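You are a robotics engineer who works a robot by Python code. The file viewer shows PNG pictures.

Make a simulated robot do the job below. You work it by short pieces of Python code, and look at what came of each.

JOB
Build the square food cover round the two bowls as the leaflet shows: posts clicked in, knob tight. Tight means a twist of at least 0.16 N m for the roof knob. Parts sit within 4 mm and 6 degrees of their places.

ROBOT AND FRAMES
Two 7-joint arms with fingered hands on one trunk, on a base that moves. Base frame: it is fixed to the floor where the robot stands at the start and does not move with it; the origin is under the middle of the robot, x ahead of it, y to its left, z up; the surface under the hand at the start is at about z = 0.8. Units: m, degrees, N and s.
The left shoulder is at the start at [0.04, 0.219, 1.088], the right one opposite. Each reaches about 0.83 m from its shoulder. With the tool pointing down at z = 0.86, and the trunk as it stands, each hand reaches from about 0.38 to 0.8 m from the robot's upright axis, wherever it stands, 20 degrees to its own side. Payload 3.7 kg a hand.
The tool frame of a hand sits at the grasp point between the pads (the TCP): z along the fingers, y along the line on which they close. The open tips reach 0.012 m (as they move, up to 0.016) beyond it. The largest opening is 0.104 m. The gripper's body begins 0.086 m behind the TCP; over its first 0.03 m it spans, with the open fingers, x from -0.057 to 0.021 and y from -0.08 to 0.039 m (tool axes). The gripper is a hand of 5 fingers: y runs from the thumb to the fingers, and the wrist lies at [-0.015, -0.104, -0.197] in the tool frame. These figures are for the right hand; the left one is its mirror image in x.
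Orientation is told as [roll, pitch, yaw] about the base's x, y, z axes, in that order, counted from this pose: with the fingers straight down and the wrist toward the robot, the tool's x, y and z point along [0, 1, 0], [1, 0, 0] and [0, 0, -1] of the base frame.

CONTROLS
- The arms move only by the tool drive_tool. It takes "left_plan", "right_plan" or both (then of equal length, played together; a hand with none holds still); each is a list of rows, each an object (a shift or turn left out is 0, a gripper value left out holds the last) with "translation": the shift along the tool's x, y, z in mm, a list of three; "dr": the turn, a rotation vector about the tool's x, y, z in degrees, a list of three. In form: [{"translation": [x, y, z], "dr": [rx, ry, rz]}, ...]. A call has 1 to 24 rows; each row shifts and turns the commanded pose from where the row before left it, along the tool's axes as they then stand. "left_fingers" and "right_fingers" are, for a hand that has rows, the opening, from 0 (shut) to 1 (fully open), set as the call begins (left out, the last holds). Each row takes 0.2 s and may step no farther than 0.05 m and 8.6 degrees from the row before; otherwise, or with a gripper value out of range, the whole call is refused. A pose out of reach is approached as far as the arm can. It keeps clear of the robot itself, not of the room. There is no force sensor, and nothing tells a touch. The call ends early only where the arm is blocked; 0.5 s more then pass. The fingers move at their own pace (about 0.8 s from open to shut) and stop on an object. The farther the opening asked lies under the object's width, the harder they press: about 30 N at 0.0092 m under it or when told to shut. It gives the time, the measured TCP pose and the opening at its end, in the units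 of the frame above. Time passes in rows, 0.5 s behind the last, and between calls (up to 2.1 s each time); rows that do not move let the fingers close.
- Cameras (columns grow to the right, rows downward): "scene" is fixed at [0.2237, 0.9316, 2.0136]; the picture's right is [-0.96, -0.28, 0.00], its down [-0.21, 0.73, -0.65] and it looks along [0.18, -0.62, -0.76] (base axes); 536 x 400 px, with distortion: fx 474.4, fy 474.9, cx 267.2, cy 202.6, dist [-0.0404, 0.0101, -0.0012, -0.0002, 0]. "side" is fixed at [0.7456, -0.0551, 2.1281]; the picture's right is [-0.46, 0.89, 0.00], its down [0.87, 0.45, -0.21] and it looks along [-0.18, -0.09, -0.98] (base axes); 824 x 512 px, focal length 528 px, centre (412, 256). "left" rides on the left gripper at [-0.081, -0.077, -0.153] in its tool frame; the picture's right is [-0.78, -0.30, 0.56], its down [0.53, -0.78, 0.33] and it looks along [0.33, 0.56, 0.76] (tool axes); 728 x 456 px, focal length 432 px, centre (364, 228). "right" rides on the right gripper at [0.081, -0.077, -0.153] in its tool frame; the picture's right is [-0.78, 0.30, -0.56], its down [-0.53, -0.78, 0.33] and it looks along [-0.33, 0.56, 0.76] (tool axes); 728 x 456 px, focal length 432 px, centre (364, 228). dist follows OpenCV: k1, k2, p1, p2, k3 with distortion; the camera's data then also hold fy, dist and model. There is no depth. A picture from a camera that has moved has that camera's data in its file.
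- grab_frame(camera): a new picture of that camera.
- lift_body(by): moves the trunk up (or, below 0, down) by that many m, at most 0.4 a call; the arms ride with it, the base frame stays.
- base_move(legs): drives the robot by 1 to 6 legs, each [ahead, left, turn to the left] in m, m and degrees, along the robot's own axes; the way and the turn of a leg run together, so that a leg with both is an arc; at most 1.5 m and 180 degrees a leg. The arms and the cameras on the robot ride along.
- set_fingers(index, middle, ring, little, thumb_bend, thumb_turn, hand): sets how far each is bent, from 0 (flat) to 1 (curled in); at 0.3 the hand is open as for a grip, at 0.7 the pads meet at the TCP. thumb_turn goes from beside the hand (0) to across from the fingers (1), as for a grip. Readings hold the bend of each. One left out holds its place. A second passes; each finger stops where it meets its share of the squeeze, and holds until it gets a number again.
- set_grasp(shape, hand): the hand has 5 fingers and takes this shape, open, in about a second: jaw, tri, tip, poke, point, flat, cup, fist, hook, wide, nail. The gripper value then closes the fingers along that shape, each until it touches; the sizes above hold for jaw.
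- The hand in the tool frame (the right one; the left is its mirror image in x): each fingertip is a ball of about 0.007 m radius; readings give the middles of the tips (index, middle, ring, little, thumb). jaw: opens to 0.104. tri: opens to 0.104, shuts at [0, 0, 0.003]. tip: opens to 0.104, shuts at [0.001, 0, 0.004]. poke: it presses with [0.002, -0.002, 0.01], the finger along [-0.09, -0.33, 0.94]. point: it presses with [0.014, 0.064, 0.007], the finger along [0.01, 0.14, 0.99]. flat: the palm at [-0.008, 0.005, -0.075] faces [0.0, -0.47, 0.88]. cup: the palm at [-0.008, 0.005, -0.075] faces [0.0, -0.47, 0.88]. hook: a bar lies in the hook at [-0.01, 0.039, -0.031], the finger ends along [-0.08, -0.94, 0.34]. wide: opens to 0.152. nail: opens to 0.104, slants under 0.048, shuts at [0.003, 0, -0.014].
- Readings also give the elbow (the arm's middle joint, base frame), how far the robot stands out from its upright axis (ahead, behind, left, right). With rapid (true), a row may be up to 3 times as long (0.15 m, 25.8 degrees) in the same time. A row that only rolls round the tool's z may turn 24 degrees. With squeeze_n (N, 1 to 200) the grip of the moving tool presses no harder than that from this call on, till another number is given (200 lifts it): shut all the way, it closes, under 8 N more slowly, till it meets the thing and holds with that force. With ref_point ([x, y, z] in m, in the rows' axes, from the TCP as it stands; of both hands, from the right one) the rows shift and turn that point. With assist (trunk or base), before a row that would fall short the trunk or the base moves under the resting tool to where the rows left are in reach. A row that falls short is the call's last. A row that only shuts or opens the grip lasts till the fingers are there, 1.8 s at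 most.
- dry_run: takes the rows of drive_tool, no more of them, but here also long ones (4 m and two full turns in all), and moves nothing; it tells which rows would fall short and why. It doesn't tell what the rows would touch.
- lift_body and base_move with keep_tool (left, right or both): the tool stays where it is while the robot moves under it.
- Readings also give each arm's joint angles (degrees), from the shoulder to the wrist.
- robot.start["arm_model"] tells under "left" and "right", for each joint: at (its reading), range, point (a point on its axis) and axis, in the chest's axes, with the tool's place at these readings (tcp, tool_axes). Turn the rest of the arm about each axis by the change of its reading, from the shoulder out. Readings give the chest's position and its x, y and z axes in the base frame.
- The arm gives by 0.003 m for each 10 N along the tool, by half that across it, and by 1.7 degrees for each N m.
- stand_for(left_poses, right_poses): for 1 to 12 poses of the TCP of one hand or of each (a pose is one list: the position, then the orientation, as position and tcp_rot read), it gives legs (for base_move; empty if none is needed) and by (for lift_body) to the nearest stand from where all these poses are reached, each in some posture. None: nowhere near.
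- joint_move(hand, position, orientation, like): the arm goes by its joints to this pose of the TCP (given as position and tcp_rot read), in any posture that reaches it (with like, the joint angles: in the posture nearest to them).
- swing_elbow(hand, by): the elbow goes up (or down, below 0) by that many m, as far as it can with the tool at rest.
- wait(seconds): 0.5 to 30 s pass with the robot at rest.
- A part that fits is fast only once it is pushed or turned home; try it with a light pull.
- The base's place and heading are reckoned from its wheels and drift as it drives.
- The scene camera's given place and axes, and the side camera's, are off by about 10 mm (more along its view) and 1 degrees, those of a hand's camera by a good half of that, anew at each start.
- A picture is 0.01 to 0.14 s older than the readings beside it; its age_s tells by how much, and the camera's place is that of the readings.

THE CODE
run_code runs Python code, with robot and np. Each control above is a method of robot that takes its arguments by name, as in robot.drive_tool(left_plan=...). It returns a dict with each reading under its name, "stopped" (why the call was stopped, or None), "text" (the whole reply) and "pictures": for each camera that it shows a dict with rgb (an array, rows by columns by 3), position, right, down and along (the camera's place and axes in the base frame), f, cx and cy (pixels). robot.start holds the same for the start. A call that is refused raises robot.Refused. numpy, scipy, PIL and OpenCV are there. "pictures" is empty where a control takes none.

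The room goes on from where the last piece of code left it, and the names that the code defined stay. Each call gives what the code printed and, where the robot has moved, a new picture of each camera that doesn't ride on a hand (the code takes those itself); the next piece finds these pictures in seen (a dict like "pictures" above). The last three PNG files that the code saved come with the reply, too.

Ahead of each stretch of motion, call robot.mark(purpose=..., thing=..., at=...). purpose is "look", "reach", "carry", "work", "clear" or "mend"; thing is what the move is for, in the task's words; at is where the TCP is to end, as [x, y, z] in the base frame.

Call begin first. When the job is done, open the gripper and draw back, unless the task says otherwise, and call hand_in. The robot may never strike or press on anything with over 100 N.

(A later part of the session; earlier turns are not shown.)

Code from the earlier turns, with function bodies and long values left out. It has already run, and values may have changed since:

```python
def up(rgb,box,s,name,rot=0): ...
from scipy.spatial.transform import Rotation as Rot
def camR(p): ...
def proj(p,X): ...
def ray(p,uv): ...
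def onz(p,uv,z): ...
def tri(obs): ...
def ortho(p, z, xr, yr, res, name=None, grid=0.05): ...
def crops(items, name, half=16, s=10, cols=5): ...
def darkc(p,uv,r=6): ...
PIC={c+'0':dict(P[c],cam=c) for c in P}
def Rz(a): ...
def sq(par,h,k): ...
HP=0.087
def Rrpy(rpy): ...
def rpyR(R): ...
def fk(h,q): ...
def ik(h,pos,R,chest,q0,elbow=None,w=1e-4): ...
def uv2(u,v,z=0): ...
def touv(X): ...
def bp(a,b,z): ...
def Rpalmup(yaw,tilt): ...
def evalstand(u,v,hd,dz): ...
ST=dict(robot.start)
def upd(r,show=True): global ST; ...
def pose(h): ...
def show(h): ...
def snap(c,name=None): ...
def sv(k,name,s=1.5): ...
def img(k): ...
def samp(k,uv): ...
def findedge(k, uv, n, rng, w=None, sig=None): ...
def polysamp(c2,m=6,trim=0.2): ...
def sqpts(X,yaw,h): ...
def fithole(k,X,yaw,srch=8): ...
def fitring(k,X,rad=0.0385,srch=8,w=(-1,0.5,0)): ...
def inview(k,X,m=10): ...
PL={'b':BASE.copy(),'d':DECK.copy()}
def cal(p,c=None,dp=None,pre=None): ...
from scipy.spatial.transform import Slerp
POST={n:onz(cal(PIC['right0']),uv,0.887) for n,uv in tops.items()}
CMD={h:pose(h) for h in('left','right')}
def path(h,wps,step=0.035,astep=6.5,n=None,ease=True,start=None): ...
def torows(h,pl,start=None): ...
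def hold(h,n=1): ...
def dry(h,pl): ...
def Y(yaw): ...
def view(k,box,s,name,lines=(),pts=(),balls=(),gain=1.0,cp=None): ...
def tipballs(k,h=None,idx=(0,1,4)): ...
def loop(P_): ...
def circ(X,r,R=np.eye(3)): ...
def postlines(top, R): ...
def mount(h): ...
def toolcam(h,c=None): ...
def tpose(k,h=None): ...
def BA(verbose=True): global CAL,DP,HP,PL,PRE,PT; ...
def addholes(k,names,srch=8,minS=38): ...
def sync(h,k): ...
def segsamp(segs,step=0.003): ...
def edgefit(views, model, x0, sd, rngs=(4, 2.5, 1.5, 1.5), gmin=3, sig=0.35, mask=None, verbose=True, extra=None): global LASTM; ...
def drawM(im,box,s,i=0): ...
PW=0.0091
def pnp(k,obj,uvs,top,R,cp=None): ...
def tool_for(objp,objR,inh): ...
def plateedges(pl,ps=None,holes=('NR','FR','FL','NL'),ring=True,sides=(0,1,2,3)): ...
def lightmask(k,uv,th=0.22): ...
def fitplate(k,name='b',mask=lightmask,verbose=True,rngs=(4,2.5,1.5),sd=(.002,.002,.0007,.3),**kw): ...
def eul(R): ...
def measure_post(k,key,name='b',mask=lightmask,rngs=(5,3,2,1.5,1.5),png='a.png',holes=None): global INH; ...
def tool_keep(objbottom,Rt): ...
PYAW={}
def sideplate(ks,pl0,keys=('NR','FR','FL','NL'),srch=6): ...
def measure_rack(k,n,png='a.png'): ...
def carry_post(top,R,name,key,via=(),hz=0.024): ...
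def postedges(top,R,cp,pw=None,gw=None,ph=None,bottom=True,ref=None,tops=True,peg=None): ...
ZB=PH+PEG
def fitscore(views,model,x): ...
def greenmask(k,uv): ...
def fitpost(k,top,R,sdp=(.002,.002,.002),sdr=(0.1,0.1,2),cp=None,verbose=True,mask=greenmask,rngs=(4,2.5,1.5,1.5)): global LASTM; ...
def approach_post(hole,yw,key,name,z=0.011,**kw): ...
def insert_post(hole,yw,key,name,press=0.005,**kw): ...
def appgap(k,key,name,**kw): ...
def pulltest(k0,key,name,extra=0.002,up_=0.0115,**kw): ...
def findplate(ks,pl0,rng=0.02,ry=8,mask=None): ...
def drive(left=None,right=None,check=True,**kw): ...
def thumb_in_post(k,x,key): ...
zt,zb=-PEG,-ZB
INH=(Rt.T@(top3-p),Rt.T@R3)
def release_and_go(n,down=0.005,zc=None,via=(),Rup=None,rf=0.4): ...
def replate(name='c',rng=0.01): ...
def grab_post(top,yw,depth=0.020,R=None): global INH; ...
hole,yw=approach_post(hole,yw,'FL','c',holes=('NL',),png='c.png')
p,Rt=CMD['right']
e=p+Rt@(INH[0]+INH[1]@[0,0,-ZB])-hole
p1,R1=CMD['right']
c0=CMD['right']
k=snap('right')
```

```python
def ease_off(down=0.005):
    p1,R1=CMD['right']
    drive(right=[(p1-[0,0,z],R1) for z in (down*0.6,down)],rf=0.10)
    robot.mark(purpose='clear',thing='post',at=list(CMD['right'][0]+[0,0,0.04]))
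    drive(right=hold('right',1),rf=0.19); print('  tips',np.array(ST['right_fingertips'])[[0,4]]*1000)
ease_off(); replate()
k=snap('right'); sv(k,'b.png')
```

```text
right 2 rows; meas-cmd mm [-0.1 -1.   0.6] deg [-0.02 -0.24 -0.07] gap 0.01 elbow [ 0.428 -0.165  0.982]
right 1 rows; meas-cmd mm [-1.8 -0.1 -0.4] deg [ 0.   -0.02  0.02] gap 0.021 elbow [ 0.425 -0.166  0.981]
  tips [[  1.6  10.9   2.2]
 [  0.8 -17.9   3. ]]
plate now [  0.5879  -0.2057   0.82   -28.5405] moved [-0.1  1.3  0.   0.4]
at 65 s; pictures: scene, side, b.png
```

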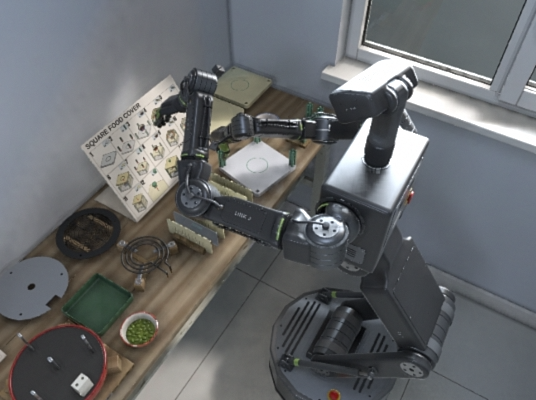

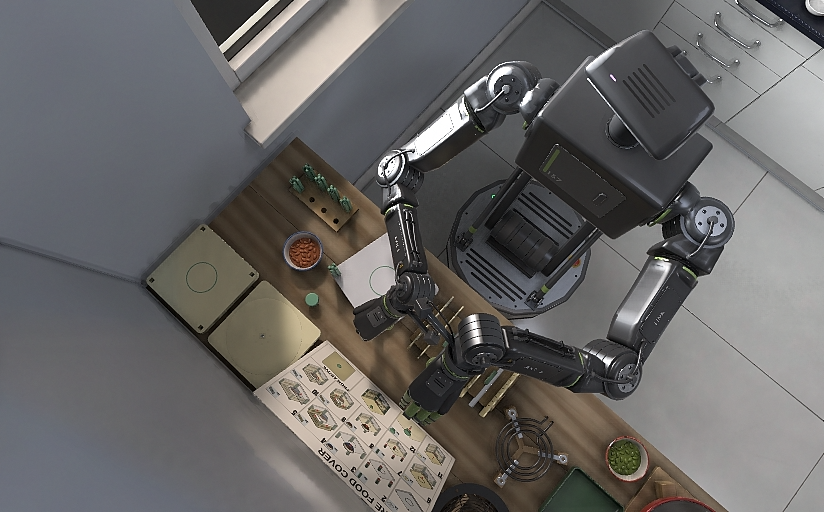

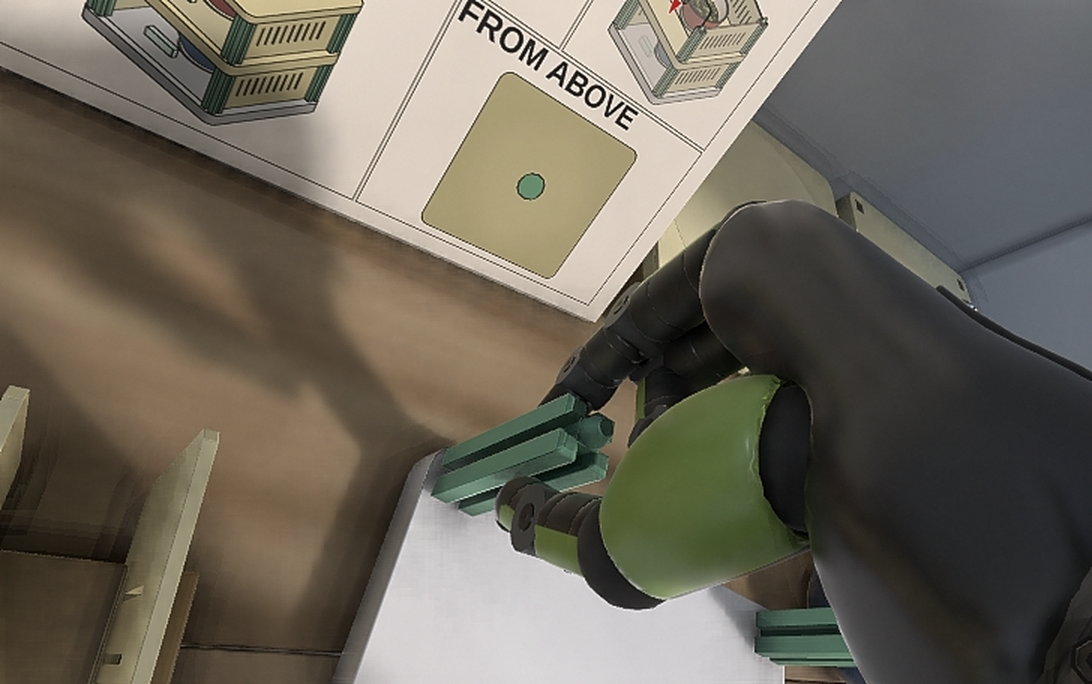

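```python
kst=k; show('right')
p,Rt=tpose(k); x=fitplate(k,'c',holes=('NL',)); hole=sq(x,HP,'FL')
top,R,cv=fitpost(k,p+Rt@INH[0]+Rt@[0,0.002,0.002],Rt@INH[1],sdp=(.003,.003,.002),sdr=(3,3,4),rngs=(8,5,3,1.5,1.5)); print(Rz(-x[3])@(top+R@[0,0,-ZB]-hole)*1000,eul(Rz(-x[3])@R))
for X,_ in tipballs(k,idx=(0,4)): print('tip in post',(R.T@(X-top)*1000).round(1))
box=(260,230,440,370); im=view(k,box,7,None,lines=postlines(top,R),balls=tipballs(k,idx=(0,4)),gain=1.3); drawM(im,box,7).save('a.png')
kl=snap('left'); sv(kl,'b.png')
```

```text
right t 65.4 pos [ 0.7053 -0.1679  0.8727] uv [0.7249 0.014  0.8727] rpy [-2.7, -2.9, -31.7] gap 0.021 
   q [49.4, 21.4, -50.2, 92.9, 13.4, -94.0, 59.9] elbow uv [ 0.425  -0.1657  0.981 ] chest z 1.1649
   bend [0.69, 1.0, 1.0, 1.0, 0.63, 1.0] tips [[1.6, 10.9, 2.2], [-8.0, -2.8, -58.7], [-25.0, -3.6, -64.8], [-37.2, -5.6, -70.4], [0.8, -17.9, 3.0]]
  fit: n 164 used 23 inl 22 medres px 0.08
  plate [ 1.4 -0.5  0. ] -28.07
  post scores [93, 112, 111, 103, 103] [0.0001 0.0004 0.0005 0.1503 0.0571 0.2492]
[ 0.4582  0.0279 -0.144 ] [ 0.05  0.18 -0.68]
tip in post [  9.1   2.4 -24.4]
tip in post [-19.7   3.  -26.7]
at 65 s; pictures: a.png, b.png
```

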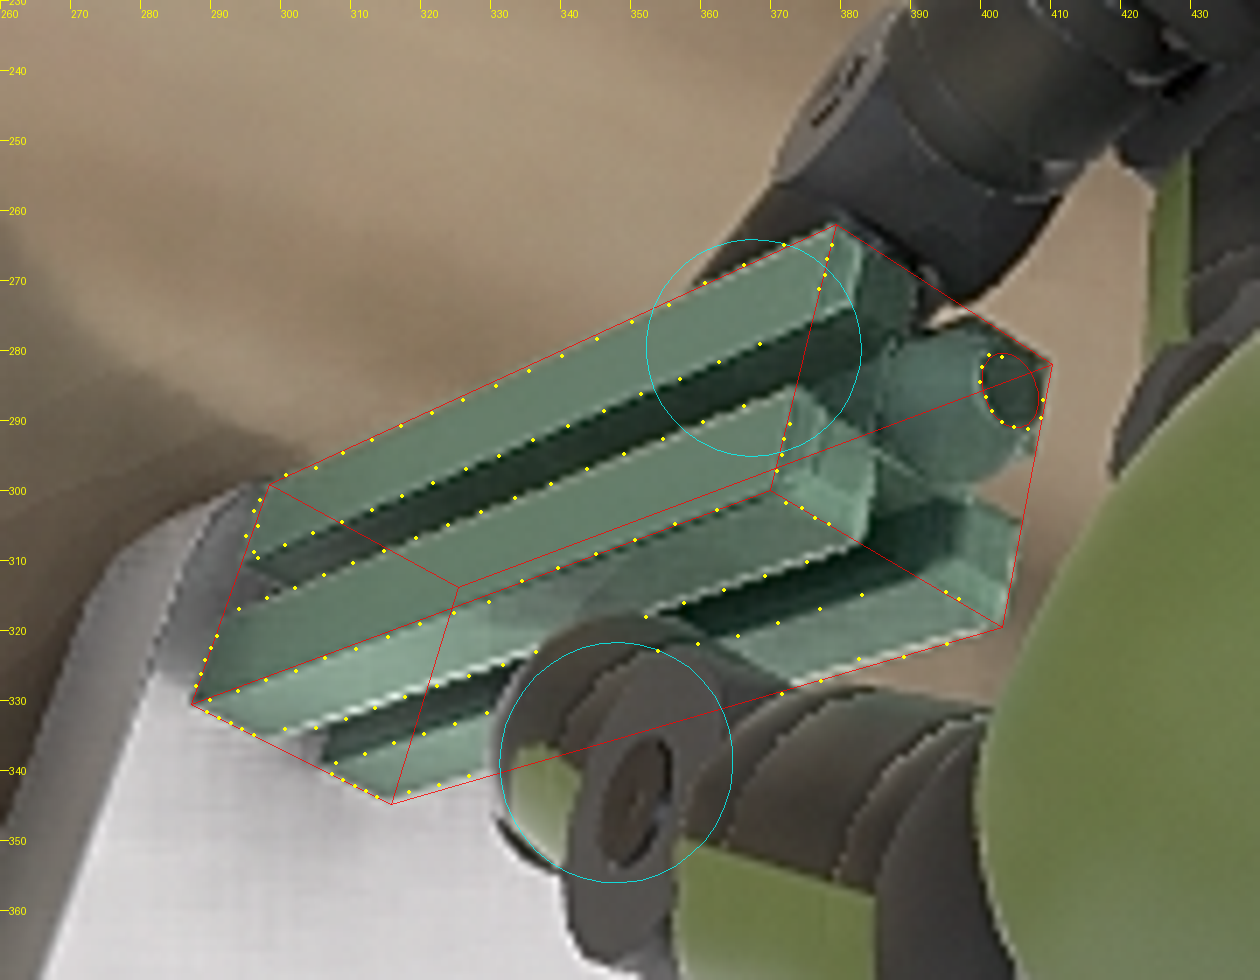

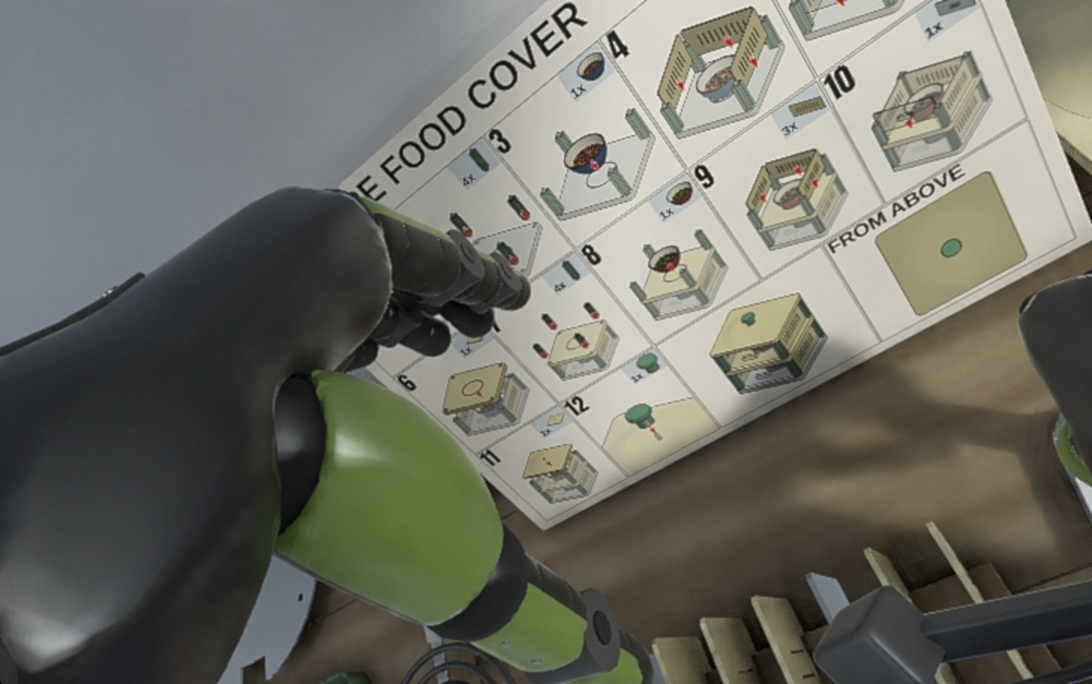

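```python
sync('right',kst); p,R=CMD['right']; f=R@np.array([0,1.,0]); f[2]=0
drive(right=[(p-[0,0,z]+s*f,R) for z,s in ((0.002,0),(0.004,0.0005),(0.0055,0.001))],rf=0.24); show('right')
k=snap('right')
def check_post(k,key,name='c',holes=(),box=(260,230,440,370),png='a.png',mask=lightmask,x=None):
    x=fitplate(k,name,holes=holes,mask=mask) if x is None else x; hole=sq(x,HP,key)
    top,R,cv=fitpost(k,hole+[0,0,ZB],Rz(x[3]),sdp=(.002,.002,.002),sdr=(2,2,3),rngs=(5,3,1.5,1.5)); print('  seat',(Rz(-x[3])@(top+R@[0,0,-ZB]-hole)*1000).round(1),eul(Rz(-x[3])@R))
    for X,_ in tipballs(k,idx=(0,4)): print('  tip in post',(R.T@(X-top)*1000).round(1))
    if png: im=view(k,box,6,None,lines=postlines(top,R),balls=tipballs(k,idx=(0,4)),gain=1.3); drawM(im,box,6).save(png)
    return top,R
top,R=check_post(k,'FL',holes=('NL',))
```

```text
right 3 rows; meas-cmd mm [ 1.1  0.1 -1.2] deg [ 0.08 -0.21 -0.13] gap 0.0308 elbow [ 0.422 -0.168  0.978]
right t 66.5 pos [ 0.7084 -0.1689  0.8669] uv [0.7281 0.0138 0.8669] rpy [-2.5, -3.0, -31.8] gap 0.0308 
   q [49.1, 21.4, -50.3, 92.2, 13.0, -93.0, 59.9] elbow uv [ 0.4223 -0.1684  0.978 ] chest z 1.1649
   bend [0.55, 0.94, 0.95, 0.97, 0.6, 1.0] tips [[-0.5, 25.0, 4.1], [-7.7, -3.8, -49.3], [-24.9, -7.0, -55.7], [-36.5, -9.5, -63.5], [0.2, -20.3, 3.7]]
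  fit: n 164 used 23 inl 22 medres px 0.16
  plate [ 1.1  1.7 -0.5] -28.65
  post scores [103, 113, 115, 111, 115] [0.0001 0.0004 0.0004 0.1394 0.0589 0.2215]
  seat [ 1.8 -0.5 -0.4] [-0.07  0.13 -1.14]
  tip in post [ 25.   -0.8 -30.5]
  tip in post [-20.2   1.6 -32.6]
at 67 s; pictures: scene, side, a.png
```

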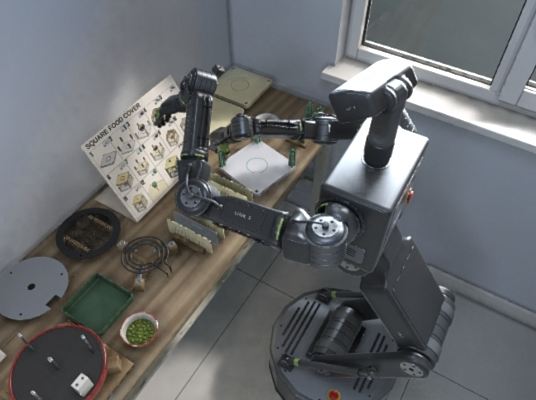

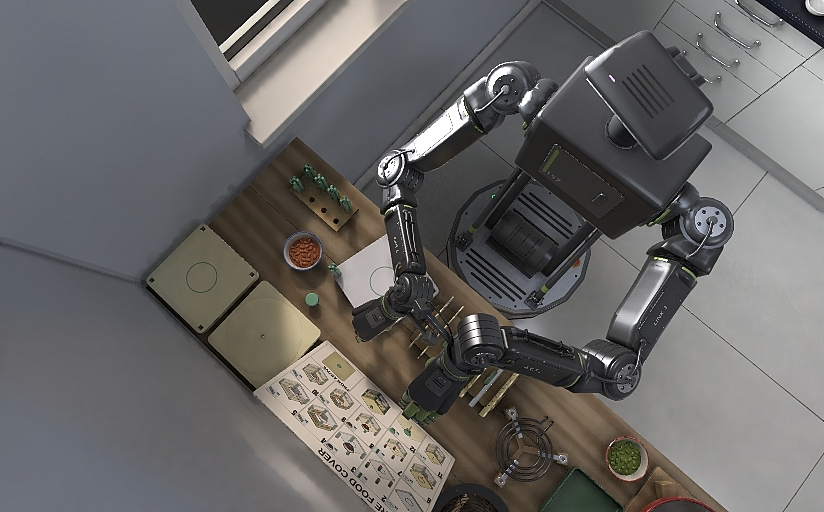

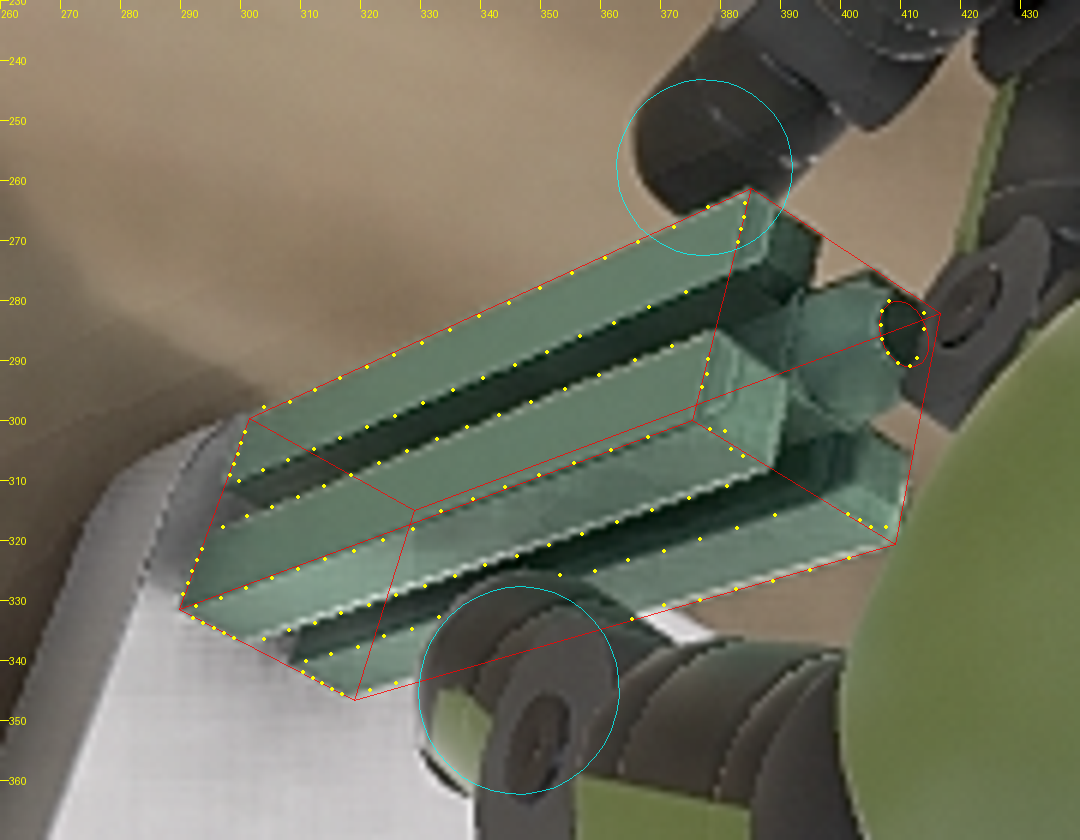

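```python
TIPC=np.array([0.0003,-0.0003,0.003]); XO=0.0057
def grip_pose(top,yw,lean):
    R=Rrpy([-lean,0,yw]); g=top-[0,0,0.023]+Rz(yw)@[0,-XO,0]; return g-R@TIPC,R
def go_post(n,lean,zc,Rup=None,rf=0.4,via=(),zm=0.928):
    p,R=CMD['right']; Rup=R if Rup is None else Rup; tg,Rg=grip_pose(POST[n],PYAW[n],lean)
    robot.mark(purpose='reach',thing='post',at=list(tg)); tg=tg+[0,0,0.042]
    mid=0.25*p+0.75*tg; mid[2]=zm
    Rm=Slerp([0,1],Rot.from_matrix([Rup,Rg]))(0.75).as_matrix()
    drive(right=path('right',[(np.r_[p[:2],zc],Rup)]+list(via)+[(mid,Rm),(tg,Rg)],step=0.036),rf=rf)
    return snap('right')
def grab_post(top,yw,lean):
    global INH
    tg,R=grip_pose(top,yw,lean)
    drive(right=path('right',[(tg+[0,0,0.028],R),(tg,R)],n=5),rf=0.25)
    k=snap('right'); p,Rt=tpose(k)
    top2,R2,cv=fitpost(k,top,Rz(yw),sdp=(.002,.002,.0007),sdr=(.2,.2,2)); d=grip_pose(top2,yw,lean)[0]-p; print('  grip error',(d*1000).round(1),eul(R2)); d[2]=0
    CMD['right']=(p,Rt)
    drive(right=[(p+d,Rt)]*2,rf=0.08,squeeze_n=12)
    k=snap('right'); p,Rt=tpose(k)
    top3,R3,cv=fitpost(k,top2,R2,sdp=(.002,.002,.001),sdr=(2,2,4),rngs=(6,4,2.5,1.5,1.5)); INH=(Rt.T@(top3-p),Rt.T@R3); print('  held: post in tool',(INH[0]*1000).round(1),eul(R3))
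    for X,_ in tipballs(k,idx=(0,4)): print('  tip in post',(R3.T@(X-top3)*1000).round(1))
    box=(240,200,440,390); im=view(k,box,5,None,lines=postlines(top3,R3),balls=tipballs(k,idx=(0,4)),gain=1.4); drawM(im,box,5).save('c.png')
    CMD['right']=(p,Rt); return top3,R3
sync('right',k); PL['c']=np.array([0.5882,-0.2057,0.82,-28.5])
k=go_post('B4',10,0.915); top,yw=measure_rack(k,'B4'); show('right'); replate()
```

```text
right 15 rows; meas-cmd mm [-0.2 -0.2 -0.8] deg [0.12 0.07 0.3 ] gap 0.0411 elbow [ 0.201 -0.384  1.199]
  post scores [122] [0.0001 0.0003 0.0004 0.1214 0.0731 0.2355]
  post in tool [10.8 -0.8 19.5] vs map [-0.7  0.8 -0.3] [  0.18   0.05 -15.19]
right t 70.0 pos [ 0.4714 -0.5218  0.9112] uv [ 0.587  -0.3872  0.9112] rpy [-9.9, 0.1, -14.3] gap 0.0411 
   q [14.7, 96.6, -31.2, 100.5, 72.7, -38.2, 16.7] elbow uv [ 0.2007 -0.3837  1.1994] chest z 1.1665
   bend [0.54, 0.93, 0.95, 0.97, 0.54, 1.0] tips [[-0.3, 28.3, 4.6], [-9.4, -2.5, -47.5], [-24.9, -7.0, -55.7], [-36.3, -9.4, -62.5], [0.4, -28.7, 3.2]]
plate now [  0.589   -0.2045   0.82   -29.133 ] moved [ 0.8  1.2  0.  -0.6]
at 70 s; pictures: scene, side, a.png
```

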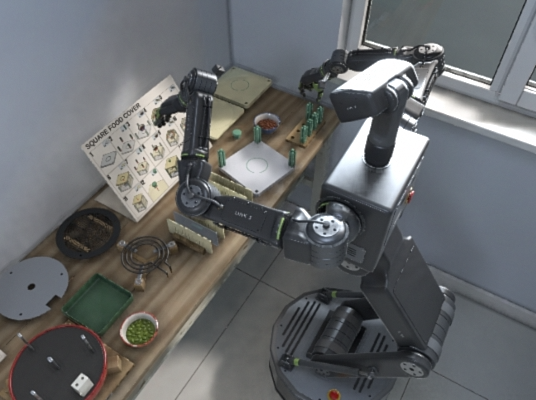

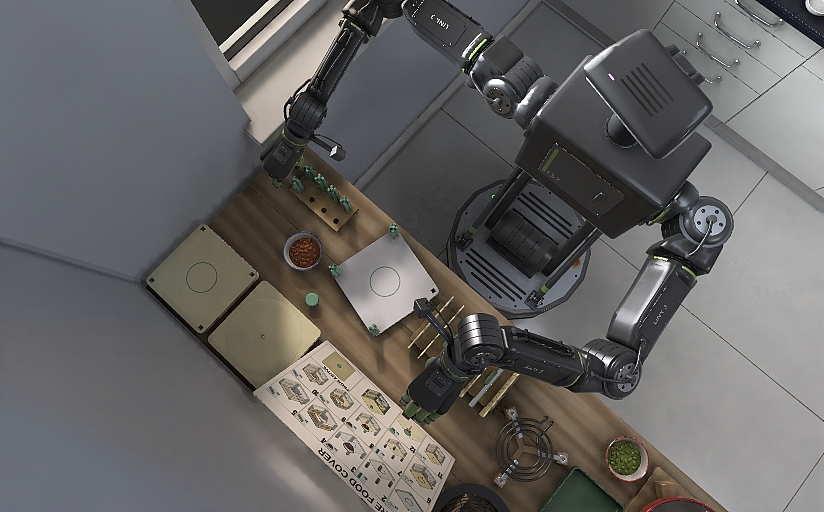

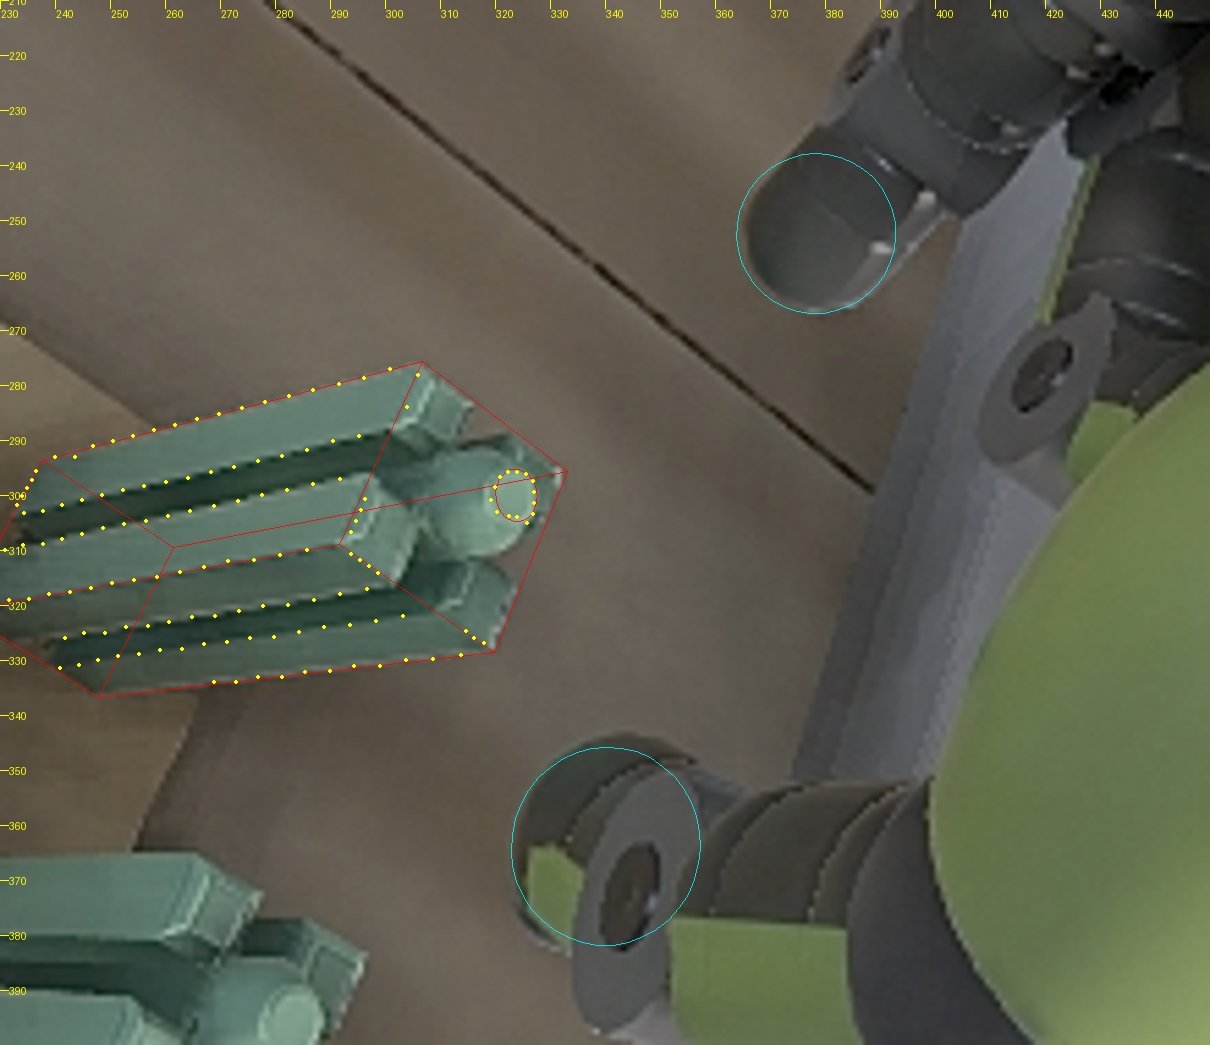

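```python
top,R=grab_post(top,yw,10)
if np.abs(eul(Rz(-yw)@R)).max()<5:
    k=carry_post(top,R,'c','NL',via=[(uv2(0.593,-0.355,0.936),-15),(uv2(0.598,-0.14,0.945),-22)])
    hole,yw=measure_post(k,'NL','c',holes=('NL',)); show('right'); sv(k,'b.png')
```

```text
right 5 rows; meas-cmd mm [ 1.4  0.3 -1.8] deg [-0.14  0.25  0.19] gap 0.023 elbow [ 0.208 -0.382  1.171]
  post scores [107] [0.0001 0.0003 0.0003 0.1349 0.0808 0.2213]
  grip error [-0.6  0.7  1.2] [  0.17   0.01 -15.25]
right 2 rows; meas-cmd mm [ 0.1 -0.6 -0.5] deg [-0.14 -0.06 -0.15] gap 0.0128 elbow [ 0.205 -0.386  1.172]
  post scores [110, 99, 103, 91, 89] [0.0002 0.0003 0.0004 0.178  0.1052 0.2071]
  held: post in tool [  3.7   0.1 -21.8] [ -2.51   1.81 -12.3 ]
  tip in post [ 12.2  -6.9 -24.7]
  tip in post [-15.   -6.7 -25. ]
right 18 rows; meas-cmd mm [2.4 0.1 1.6] deg [-0.2  -0.08 -0.19] gap 0.0128 elbow [ 0.459 -0.197  1.061]
  post scores [105, 104, 124, 123, 114] [0.0001 0.0004 0.0004 0.181  0.0618 0.2256]
  in-hand bottom [13.7 -1.5 57. ] change [0.2 0.4 3. ] rot change [1.3 0.7 1.8]
  fit: n 164 used 109 inl 100 medres px 0.07
  plate [ 1.2 -0.7 -1. ] -28.92
  bottom-hole mm [ 3.53 -0.45 22.08] tilt/yaw [ 0.7   0.83 -2.28]
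right t 77.1 pos [ 0.5547 -0.092   0.9009] uv [0.5601 0.0498 0.9009] rpy [-7.5, -1.7, -32.0] gap 0.0128 
   q [68.3, 28.1, -82.7, 124.5, 35.2, -115.7, 98.2] elbow uv [ 0.4591 -0.1966  1.0612] chest z 1.1656
   bend [0.65, 1.0, 1.0, 1.0, 0.64, 1.0] tips [[0.7, 12.0, 3.9], [-7.9, -1.7, -59.2], [-24.8, -5.3, -66.6], [-37.0, -5.8, -70.9], [0.8, -15.2, 2.6]]
at 77 s; pictures: scene, side, c.png, a.png, b.png
```

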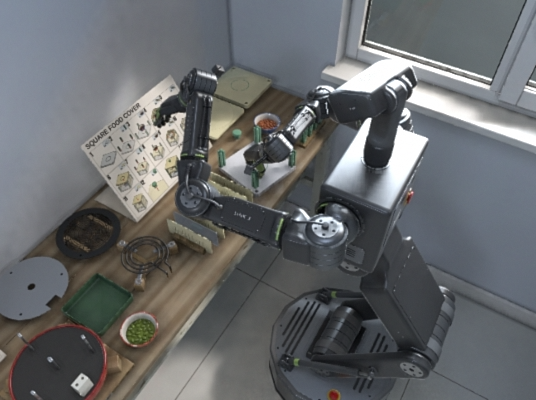

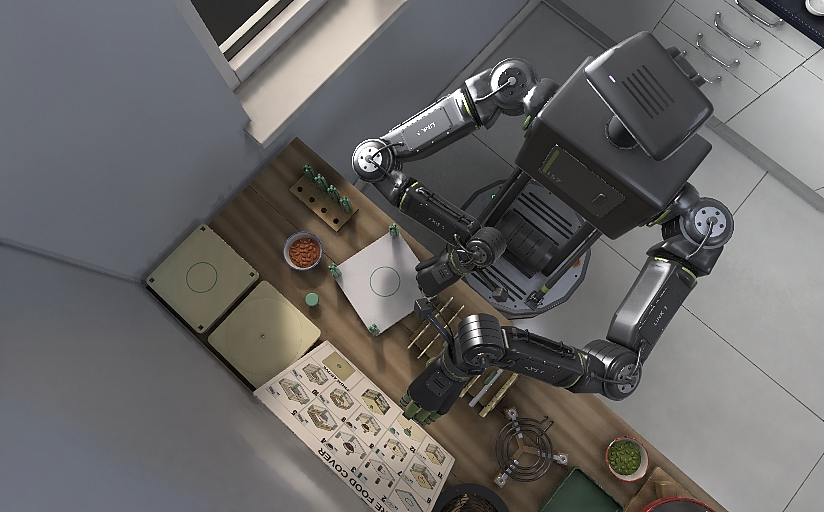

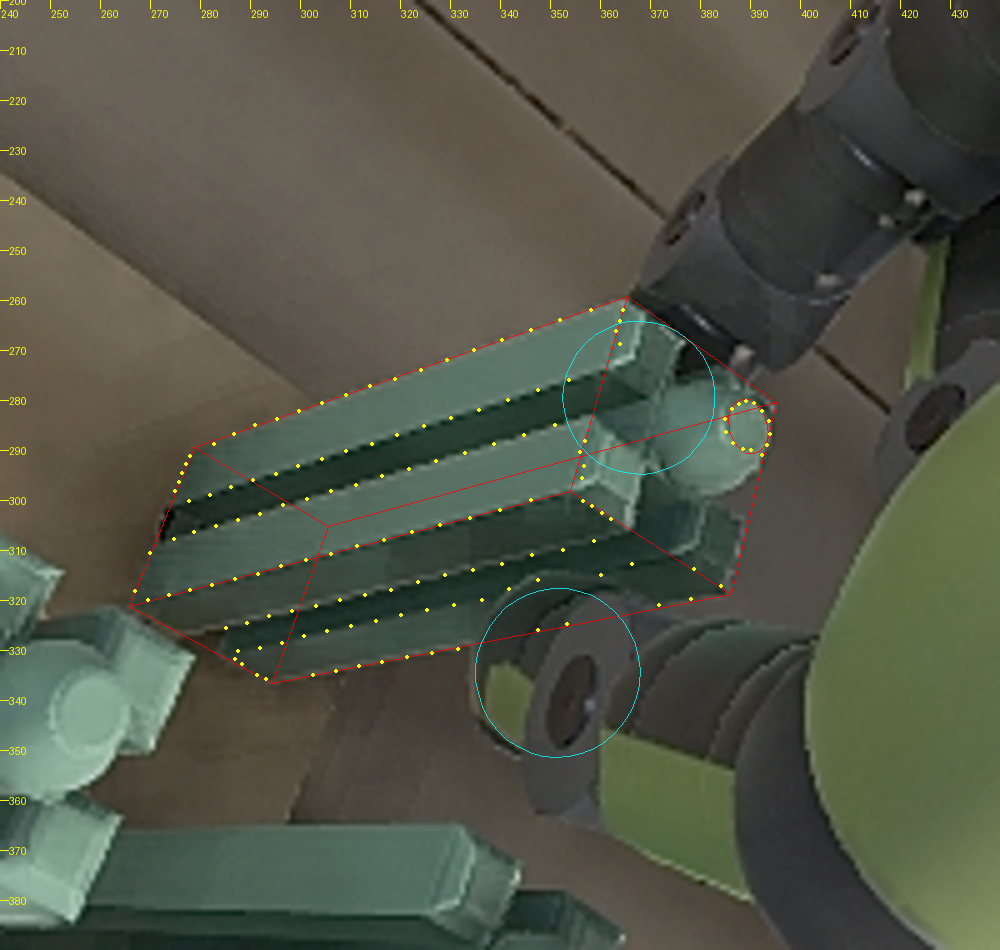

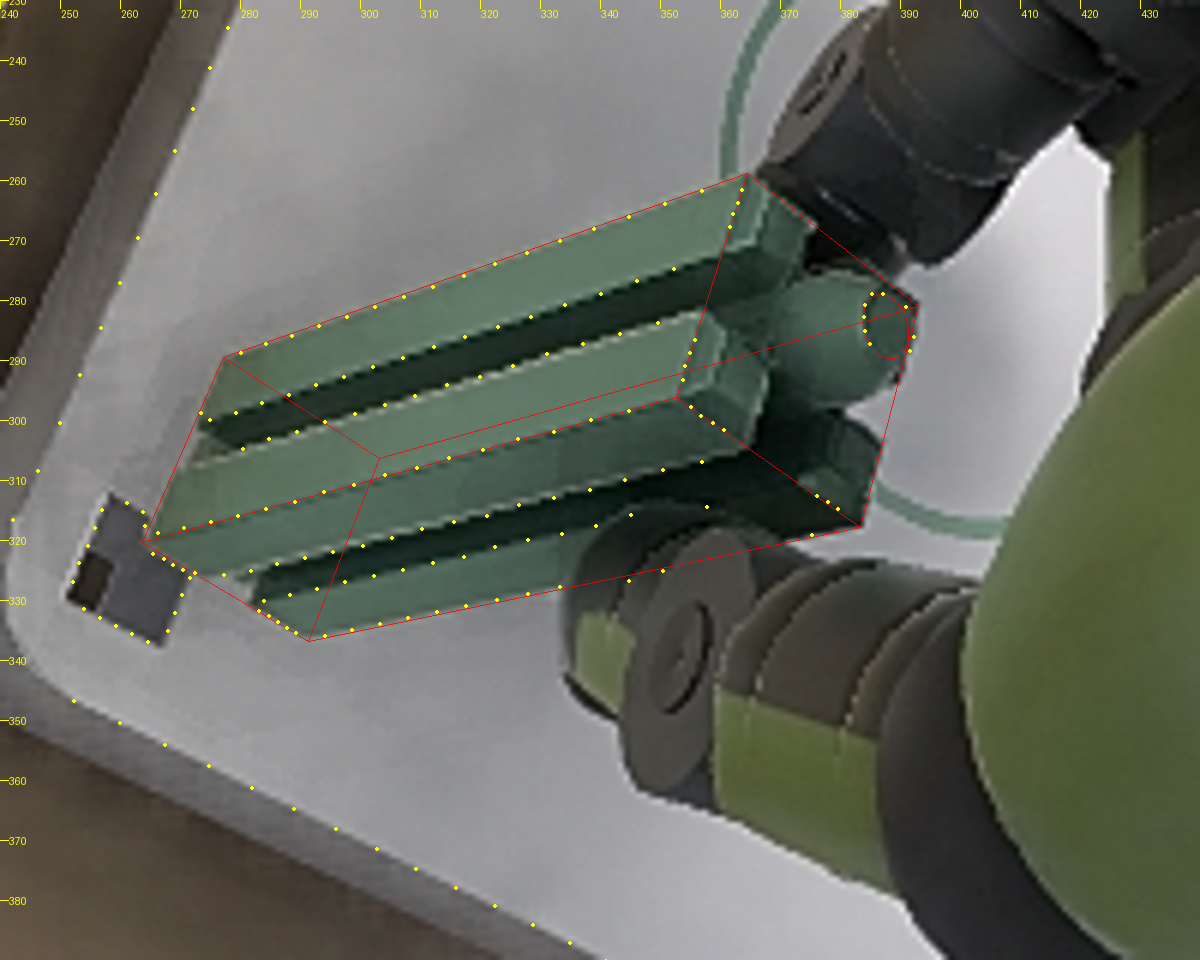

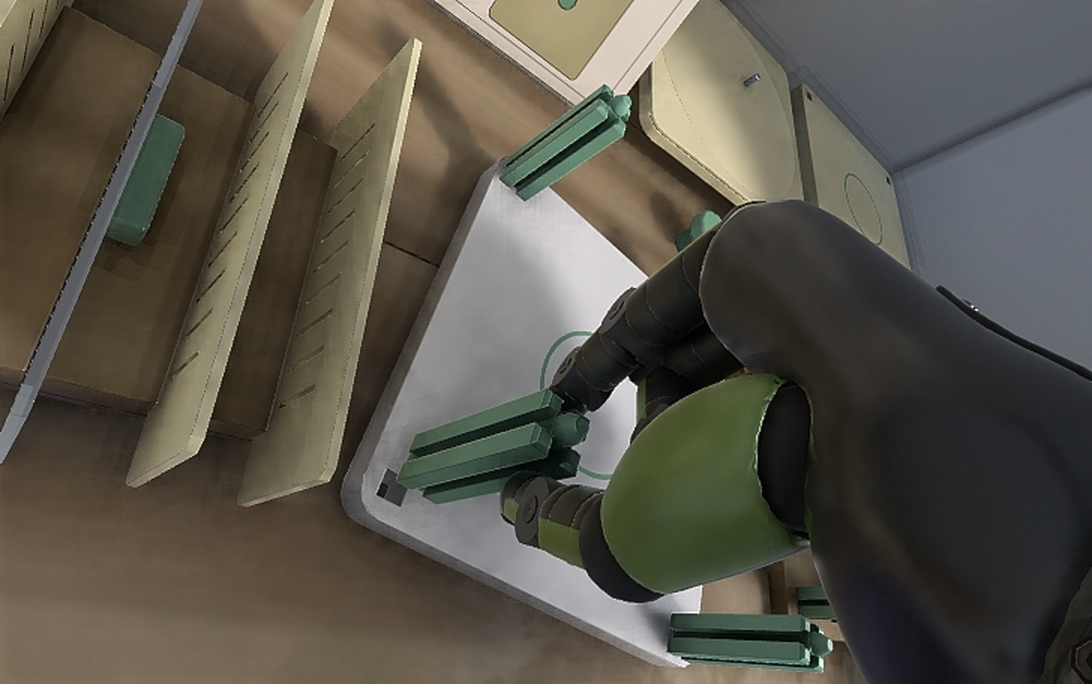

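```python
knl=k
hole,yw=approach_post(hole,yw,'NL','c',holes=(),png='c.png')
p,Rt=CMD['right']; e=p+Rt@(INH[0]+INH[1]@[0,0,-ZB])-hole
if np.linalg.norm(e[:2])<0.003:
    k=insert_post(hole,yw,'NL','c',press=0.007,holes=()); show('right')
```

```text
right 4 rows; meas-cmd mm [-1.4  1.2 -1.4] deg [-0.09 -0.12 -0.25] gap 0.0131 elbow [ 0.466 -0.199  1.086]
  lag [-0.9 -0.6 -0.6]
  post scores [37, 35, 33, 33, 33] [0.0002 0.0007 0.0007 0.2594 0.1285 0.4765]
  in-hand bottom [12.3 -0.1 61.5] change [-1.4  1.4  4.5] rot change [  0.5  -1.9 -10.2]
  fit: n 144 used 95 inl 90 medres px 0.08
  plate [ 1.  -0.8 -0.1] -28.94
  bottom-hole mm [-0.34 -3.2   5.26] tilt/yaw [-2.2   2.13  9.71]
at 78 s; pictures: scene, side, c.png
```

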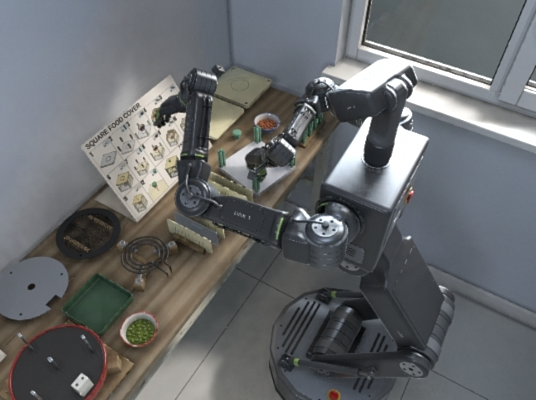

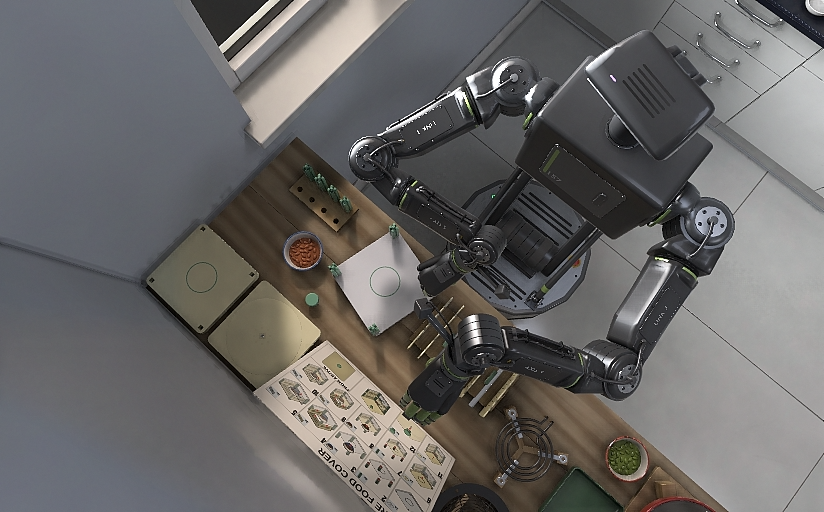

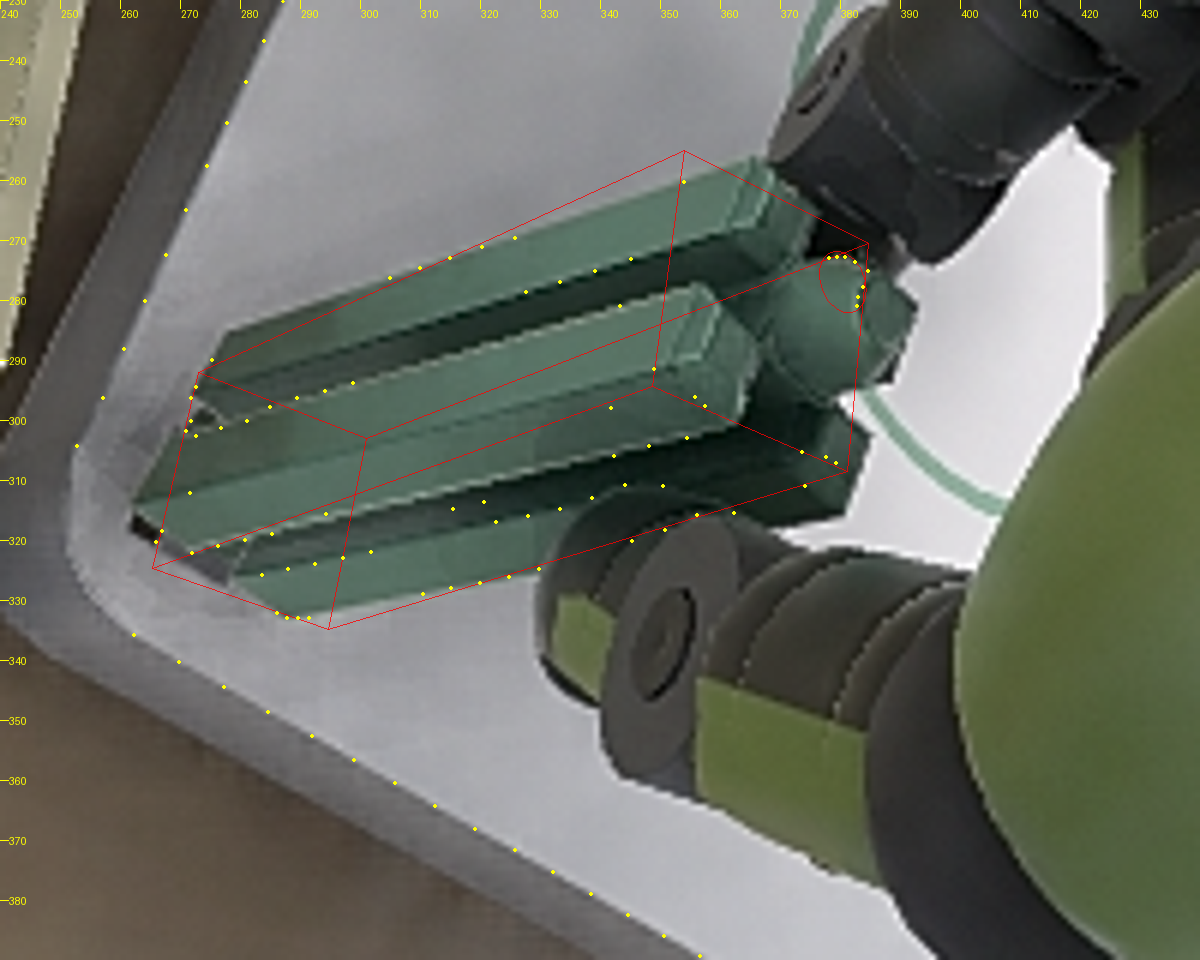

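```python
k=[kk for kk in PIC if PIC[kk]['cam']=='right'][-1]; p,Rt=tpose(k); show('right')
top,R=pnp(k,[(0,0,0),(PW,PW,zt),(-PW,PW,zt),(PW,PW,zb),(-PW,PW,zb),(-PW,-PW,zb)],[(386.5,281.5),(364.5,256.5),(349.5,291),(277.3,285.5),(262,314),(287,333)],hole+[0,0,ZB+0.011],Rz(yw))
INH=(Rt.T@(top-p),Rt.T@R)
hole,yw=measure_post(k,'NL','c',holes=(),rngs=(3,2,1.5,1.5))
for X,_ in tipballs(k,idx=(0,4)): print('  tip in post',(INH[1].T@(Rt.T@(X-p)-INH[0])*1000).round(1))
```

```text
right t 78.3 pos [ 0.551  -0.0902  0.887 ] uv [0.556  0.0506 0.887 ] rpy [-8.2, -2.7, -29.9] gap 0.0131 
   q [73.6, 28.6, -91.9, 125.1, 36.9, -110.8, 103.2] elbow uv [ 0.4659 -0.1991  1.0857] chest z 1.1679
   bend [0.65, 1.0, 1.0, 1.0, 0.64, 1.0] tips [[0.9, 12.8, 4.0], [-7.9, -1.7, -59.2], [-24.8, -5.3, -66.6], [-37.0, -5.8, -70.9], [3.2, -15.2, 1.8]]
pnp res [-0.7  0.6  0.2 -0.5  0.6 -0.2  0.  -0.3 -0.6  0.1  0.6  0.3]
  post scores [99, 115, 114, 106, 106] [0.0001 0.0004 0.0004 0.1413 0.0609 0.2053]
  in-hand bottom [15.4 -0.2 56.7] change [-0.  -0.3 -0.8] rot change [ 0.   0.  -0.4]
  fit: n 144 used 95 inl 90 medres px 0.08
  plate [ 1.  -0.8 -0.1] -28.94
  bottom-hole mm [1.24 0.22 9.57] tilt/yaw [ 0.57 -0.58 -4.66]
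  tip in post [ 11.5  -5.5 -21.7]
  tip in post [-16.6  -4.8 -20.8]
at 78 s; pictures: a.png
```

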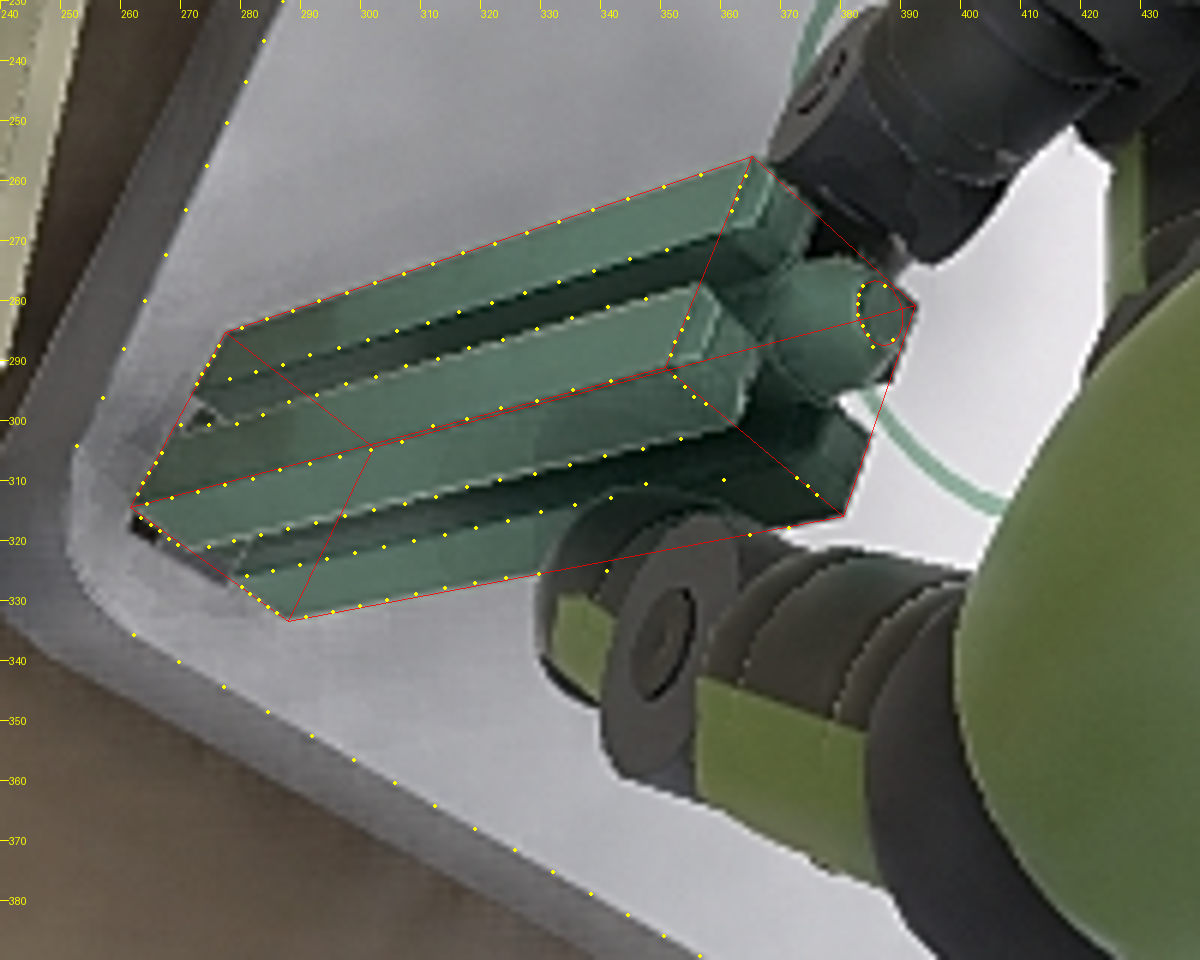

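```python
k=insert_post(hole,yw,'NL','c',press=0.007,holes=()); show('right')
```

```text
right 6 rows; meas-cmd mm [ 0.3 -0.2  2.7] deg [ 0.09 -0.51  0.21] gap 0.0121 elbow [ 0.466 -0.207  1.095]
  lag [-0.4  0.3  3.7]
  post scores [95, 112, 108, 105, 97] [0.0001 0.0004 0.0004 0.1408 0.0718 0.2166]
  in-hand bottom [14.7 -0.3 54.6] change [-0.7 -0.1 -2. ] rot change [-0.   0.  -2.2]
  fit: n 144 used 84 inl 84 medres px 0.09
  plate [ 0.   0.1 -0.1] -29.02
  bottom-hole mm [ 0.5 -0.8 -1.2] tilt/yaw [ 0.19 -0.09  2.36]
right t 79.7 pos [ 0.5518 -0.0926  0.874 ] uv [0.5574 0.0485 0.874 ] rpy [-8.5, -2.4, -25.0] gap 0.0121 
   q [76.7, 30.1, -96.9, 125.8, 36.8, -104.8, 101.9] elbow uv [ 0.4664 -0.2066  1.0953] chest z 1.1623
   bend [0.64, 1.0, 1.0, 1.0, 0.65, 1.0] tips [[0.9, 12.8, 4.0], [-7.9, -1.7, -59.2], [-24.8, -5.3, -66.6], [-37.0, -5.8, -70.9], [1.2, -13.6, 3.0]]
at 80 s; pictures: scene, side, a.png
```

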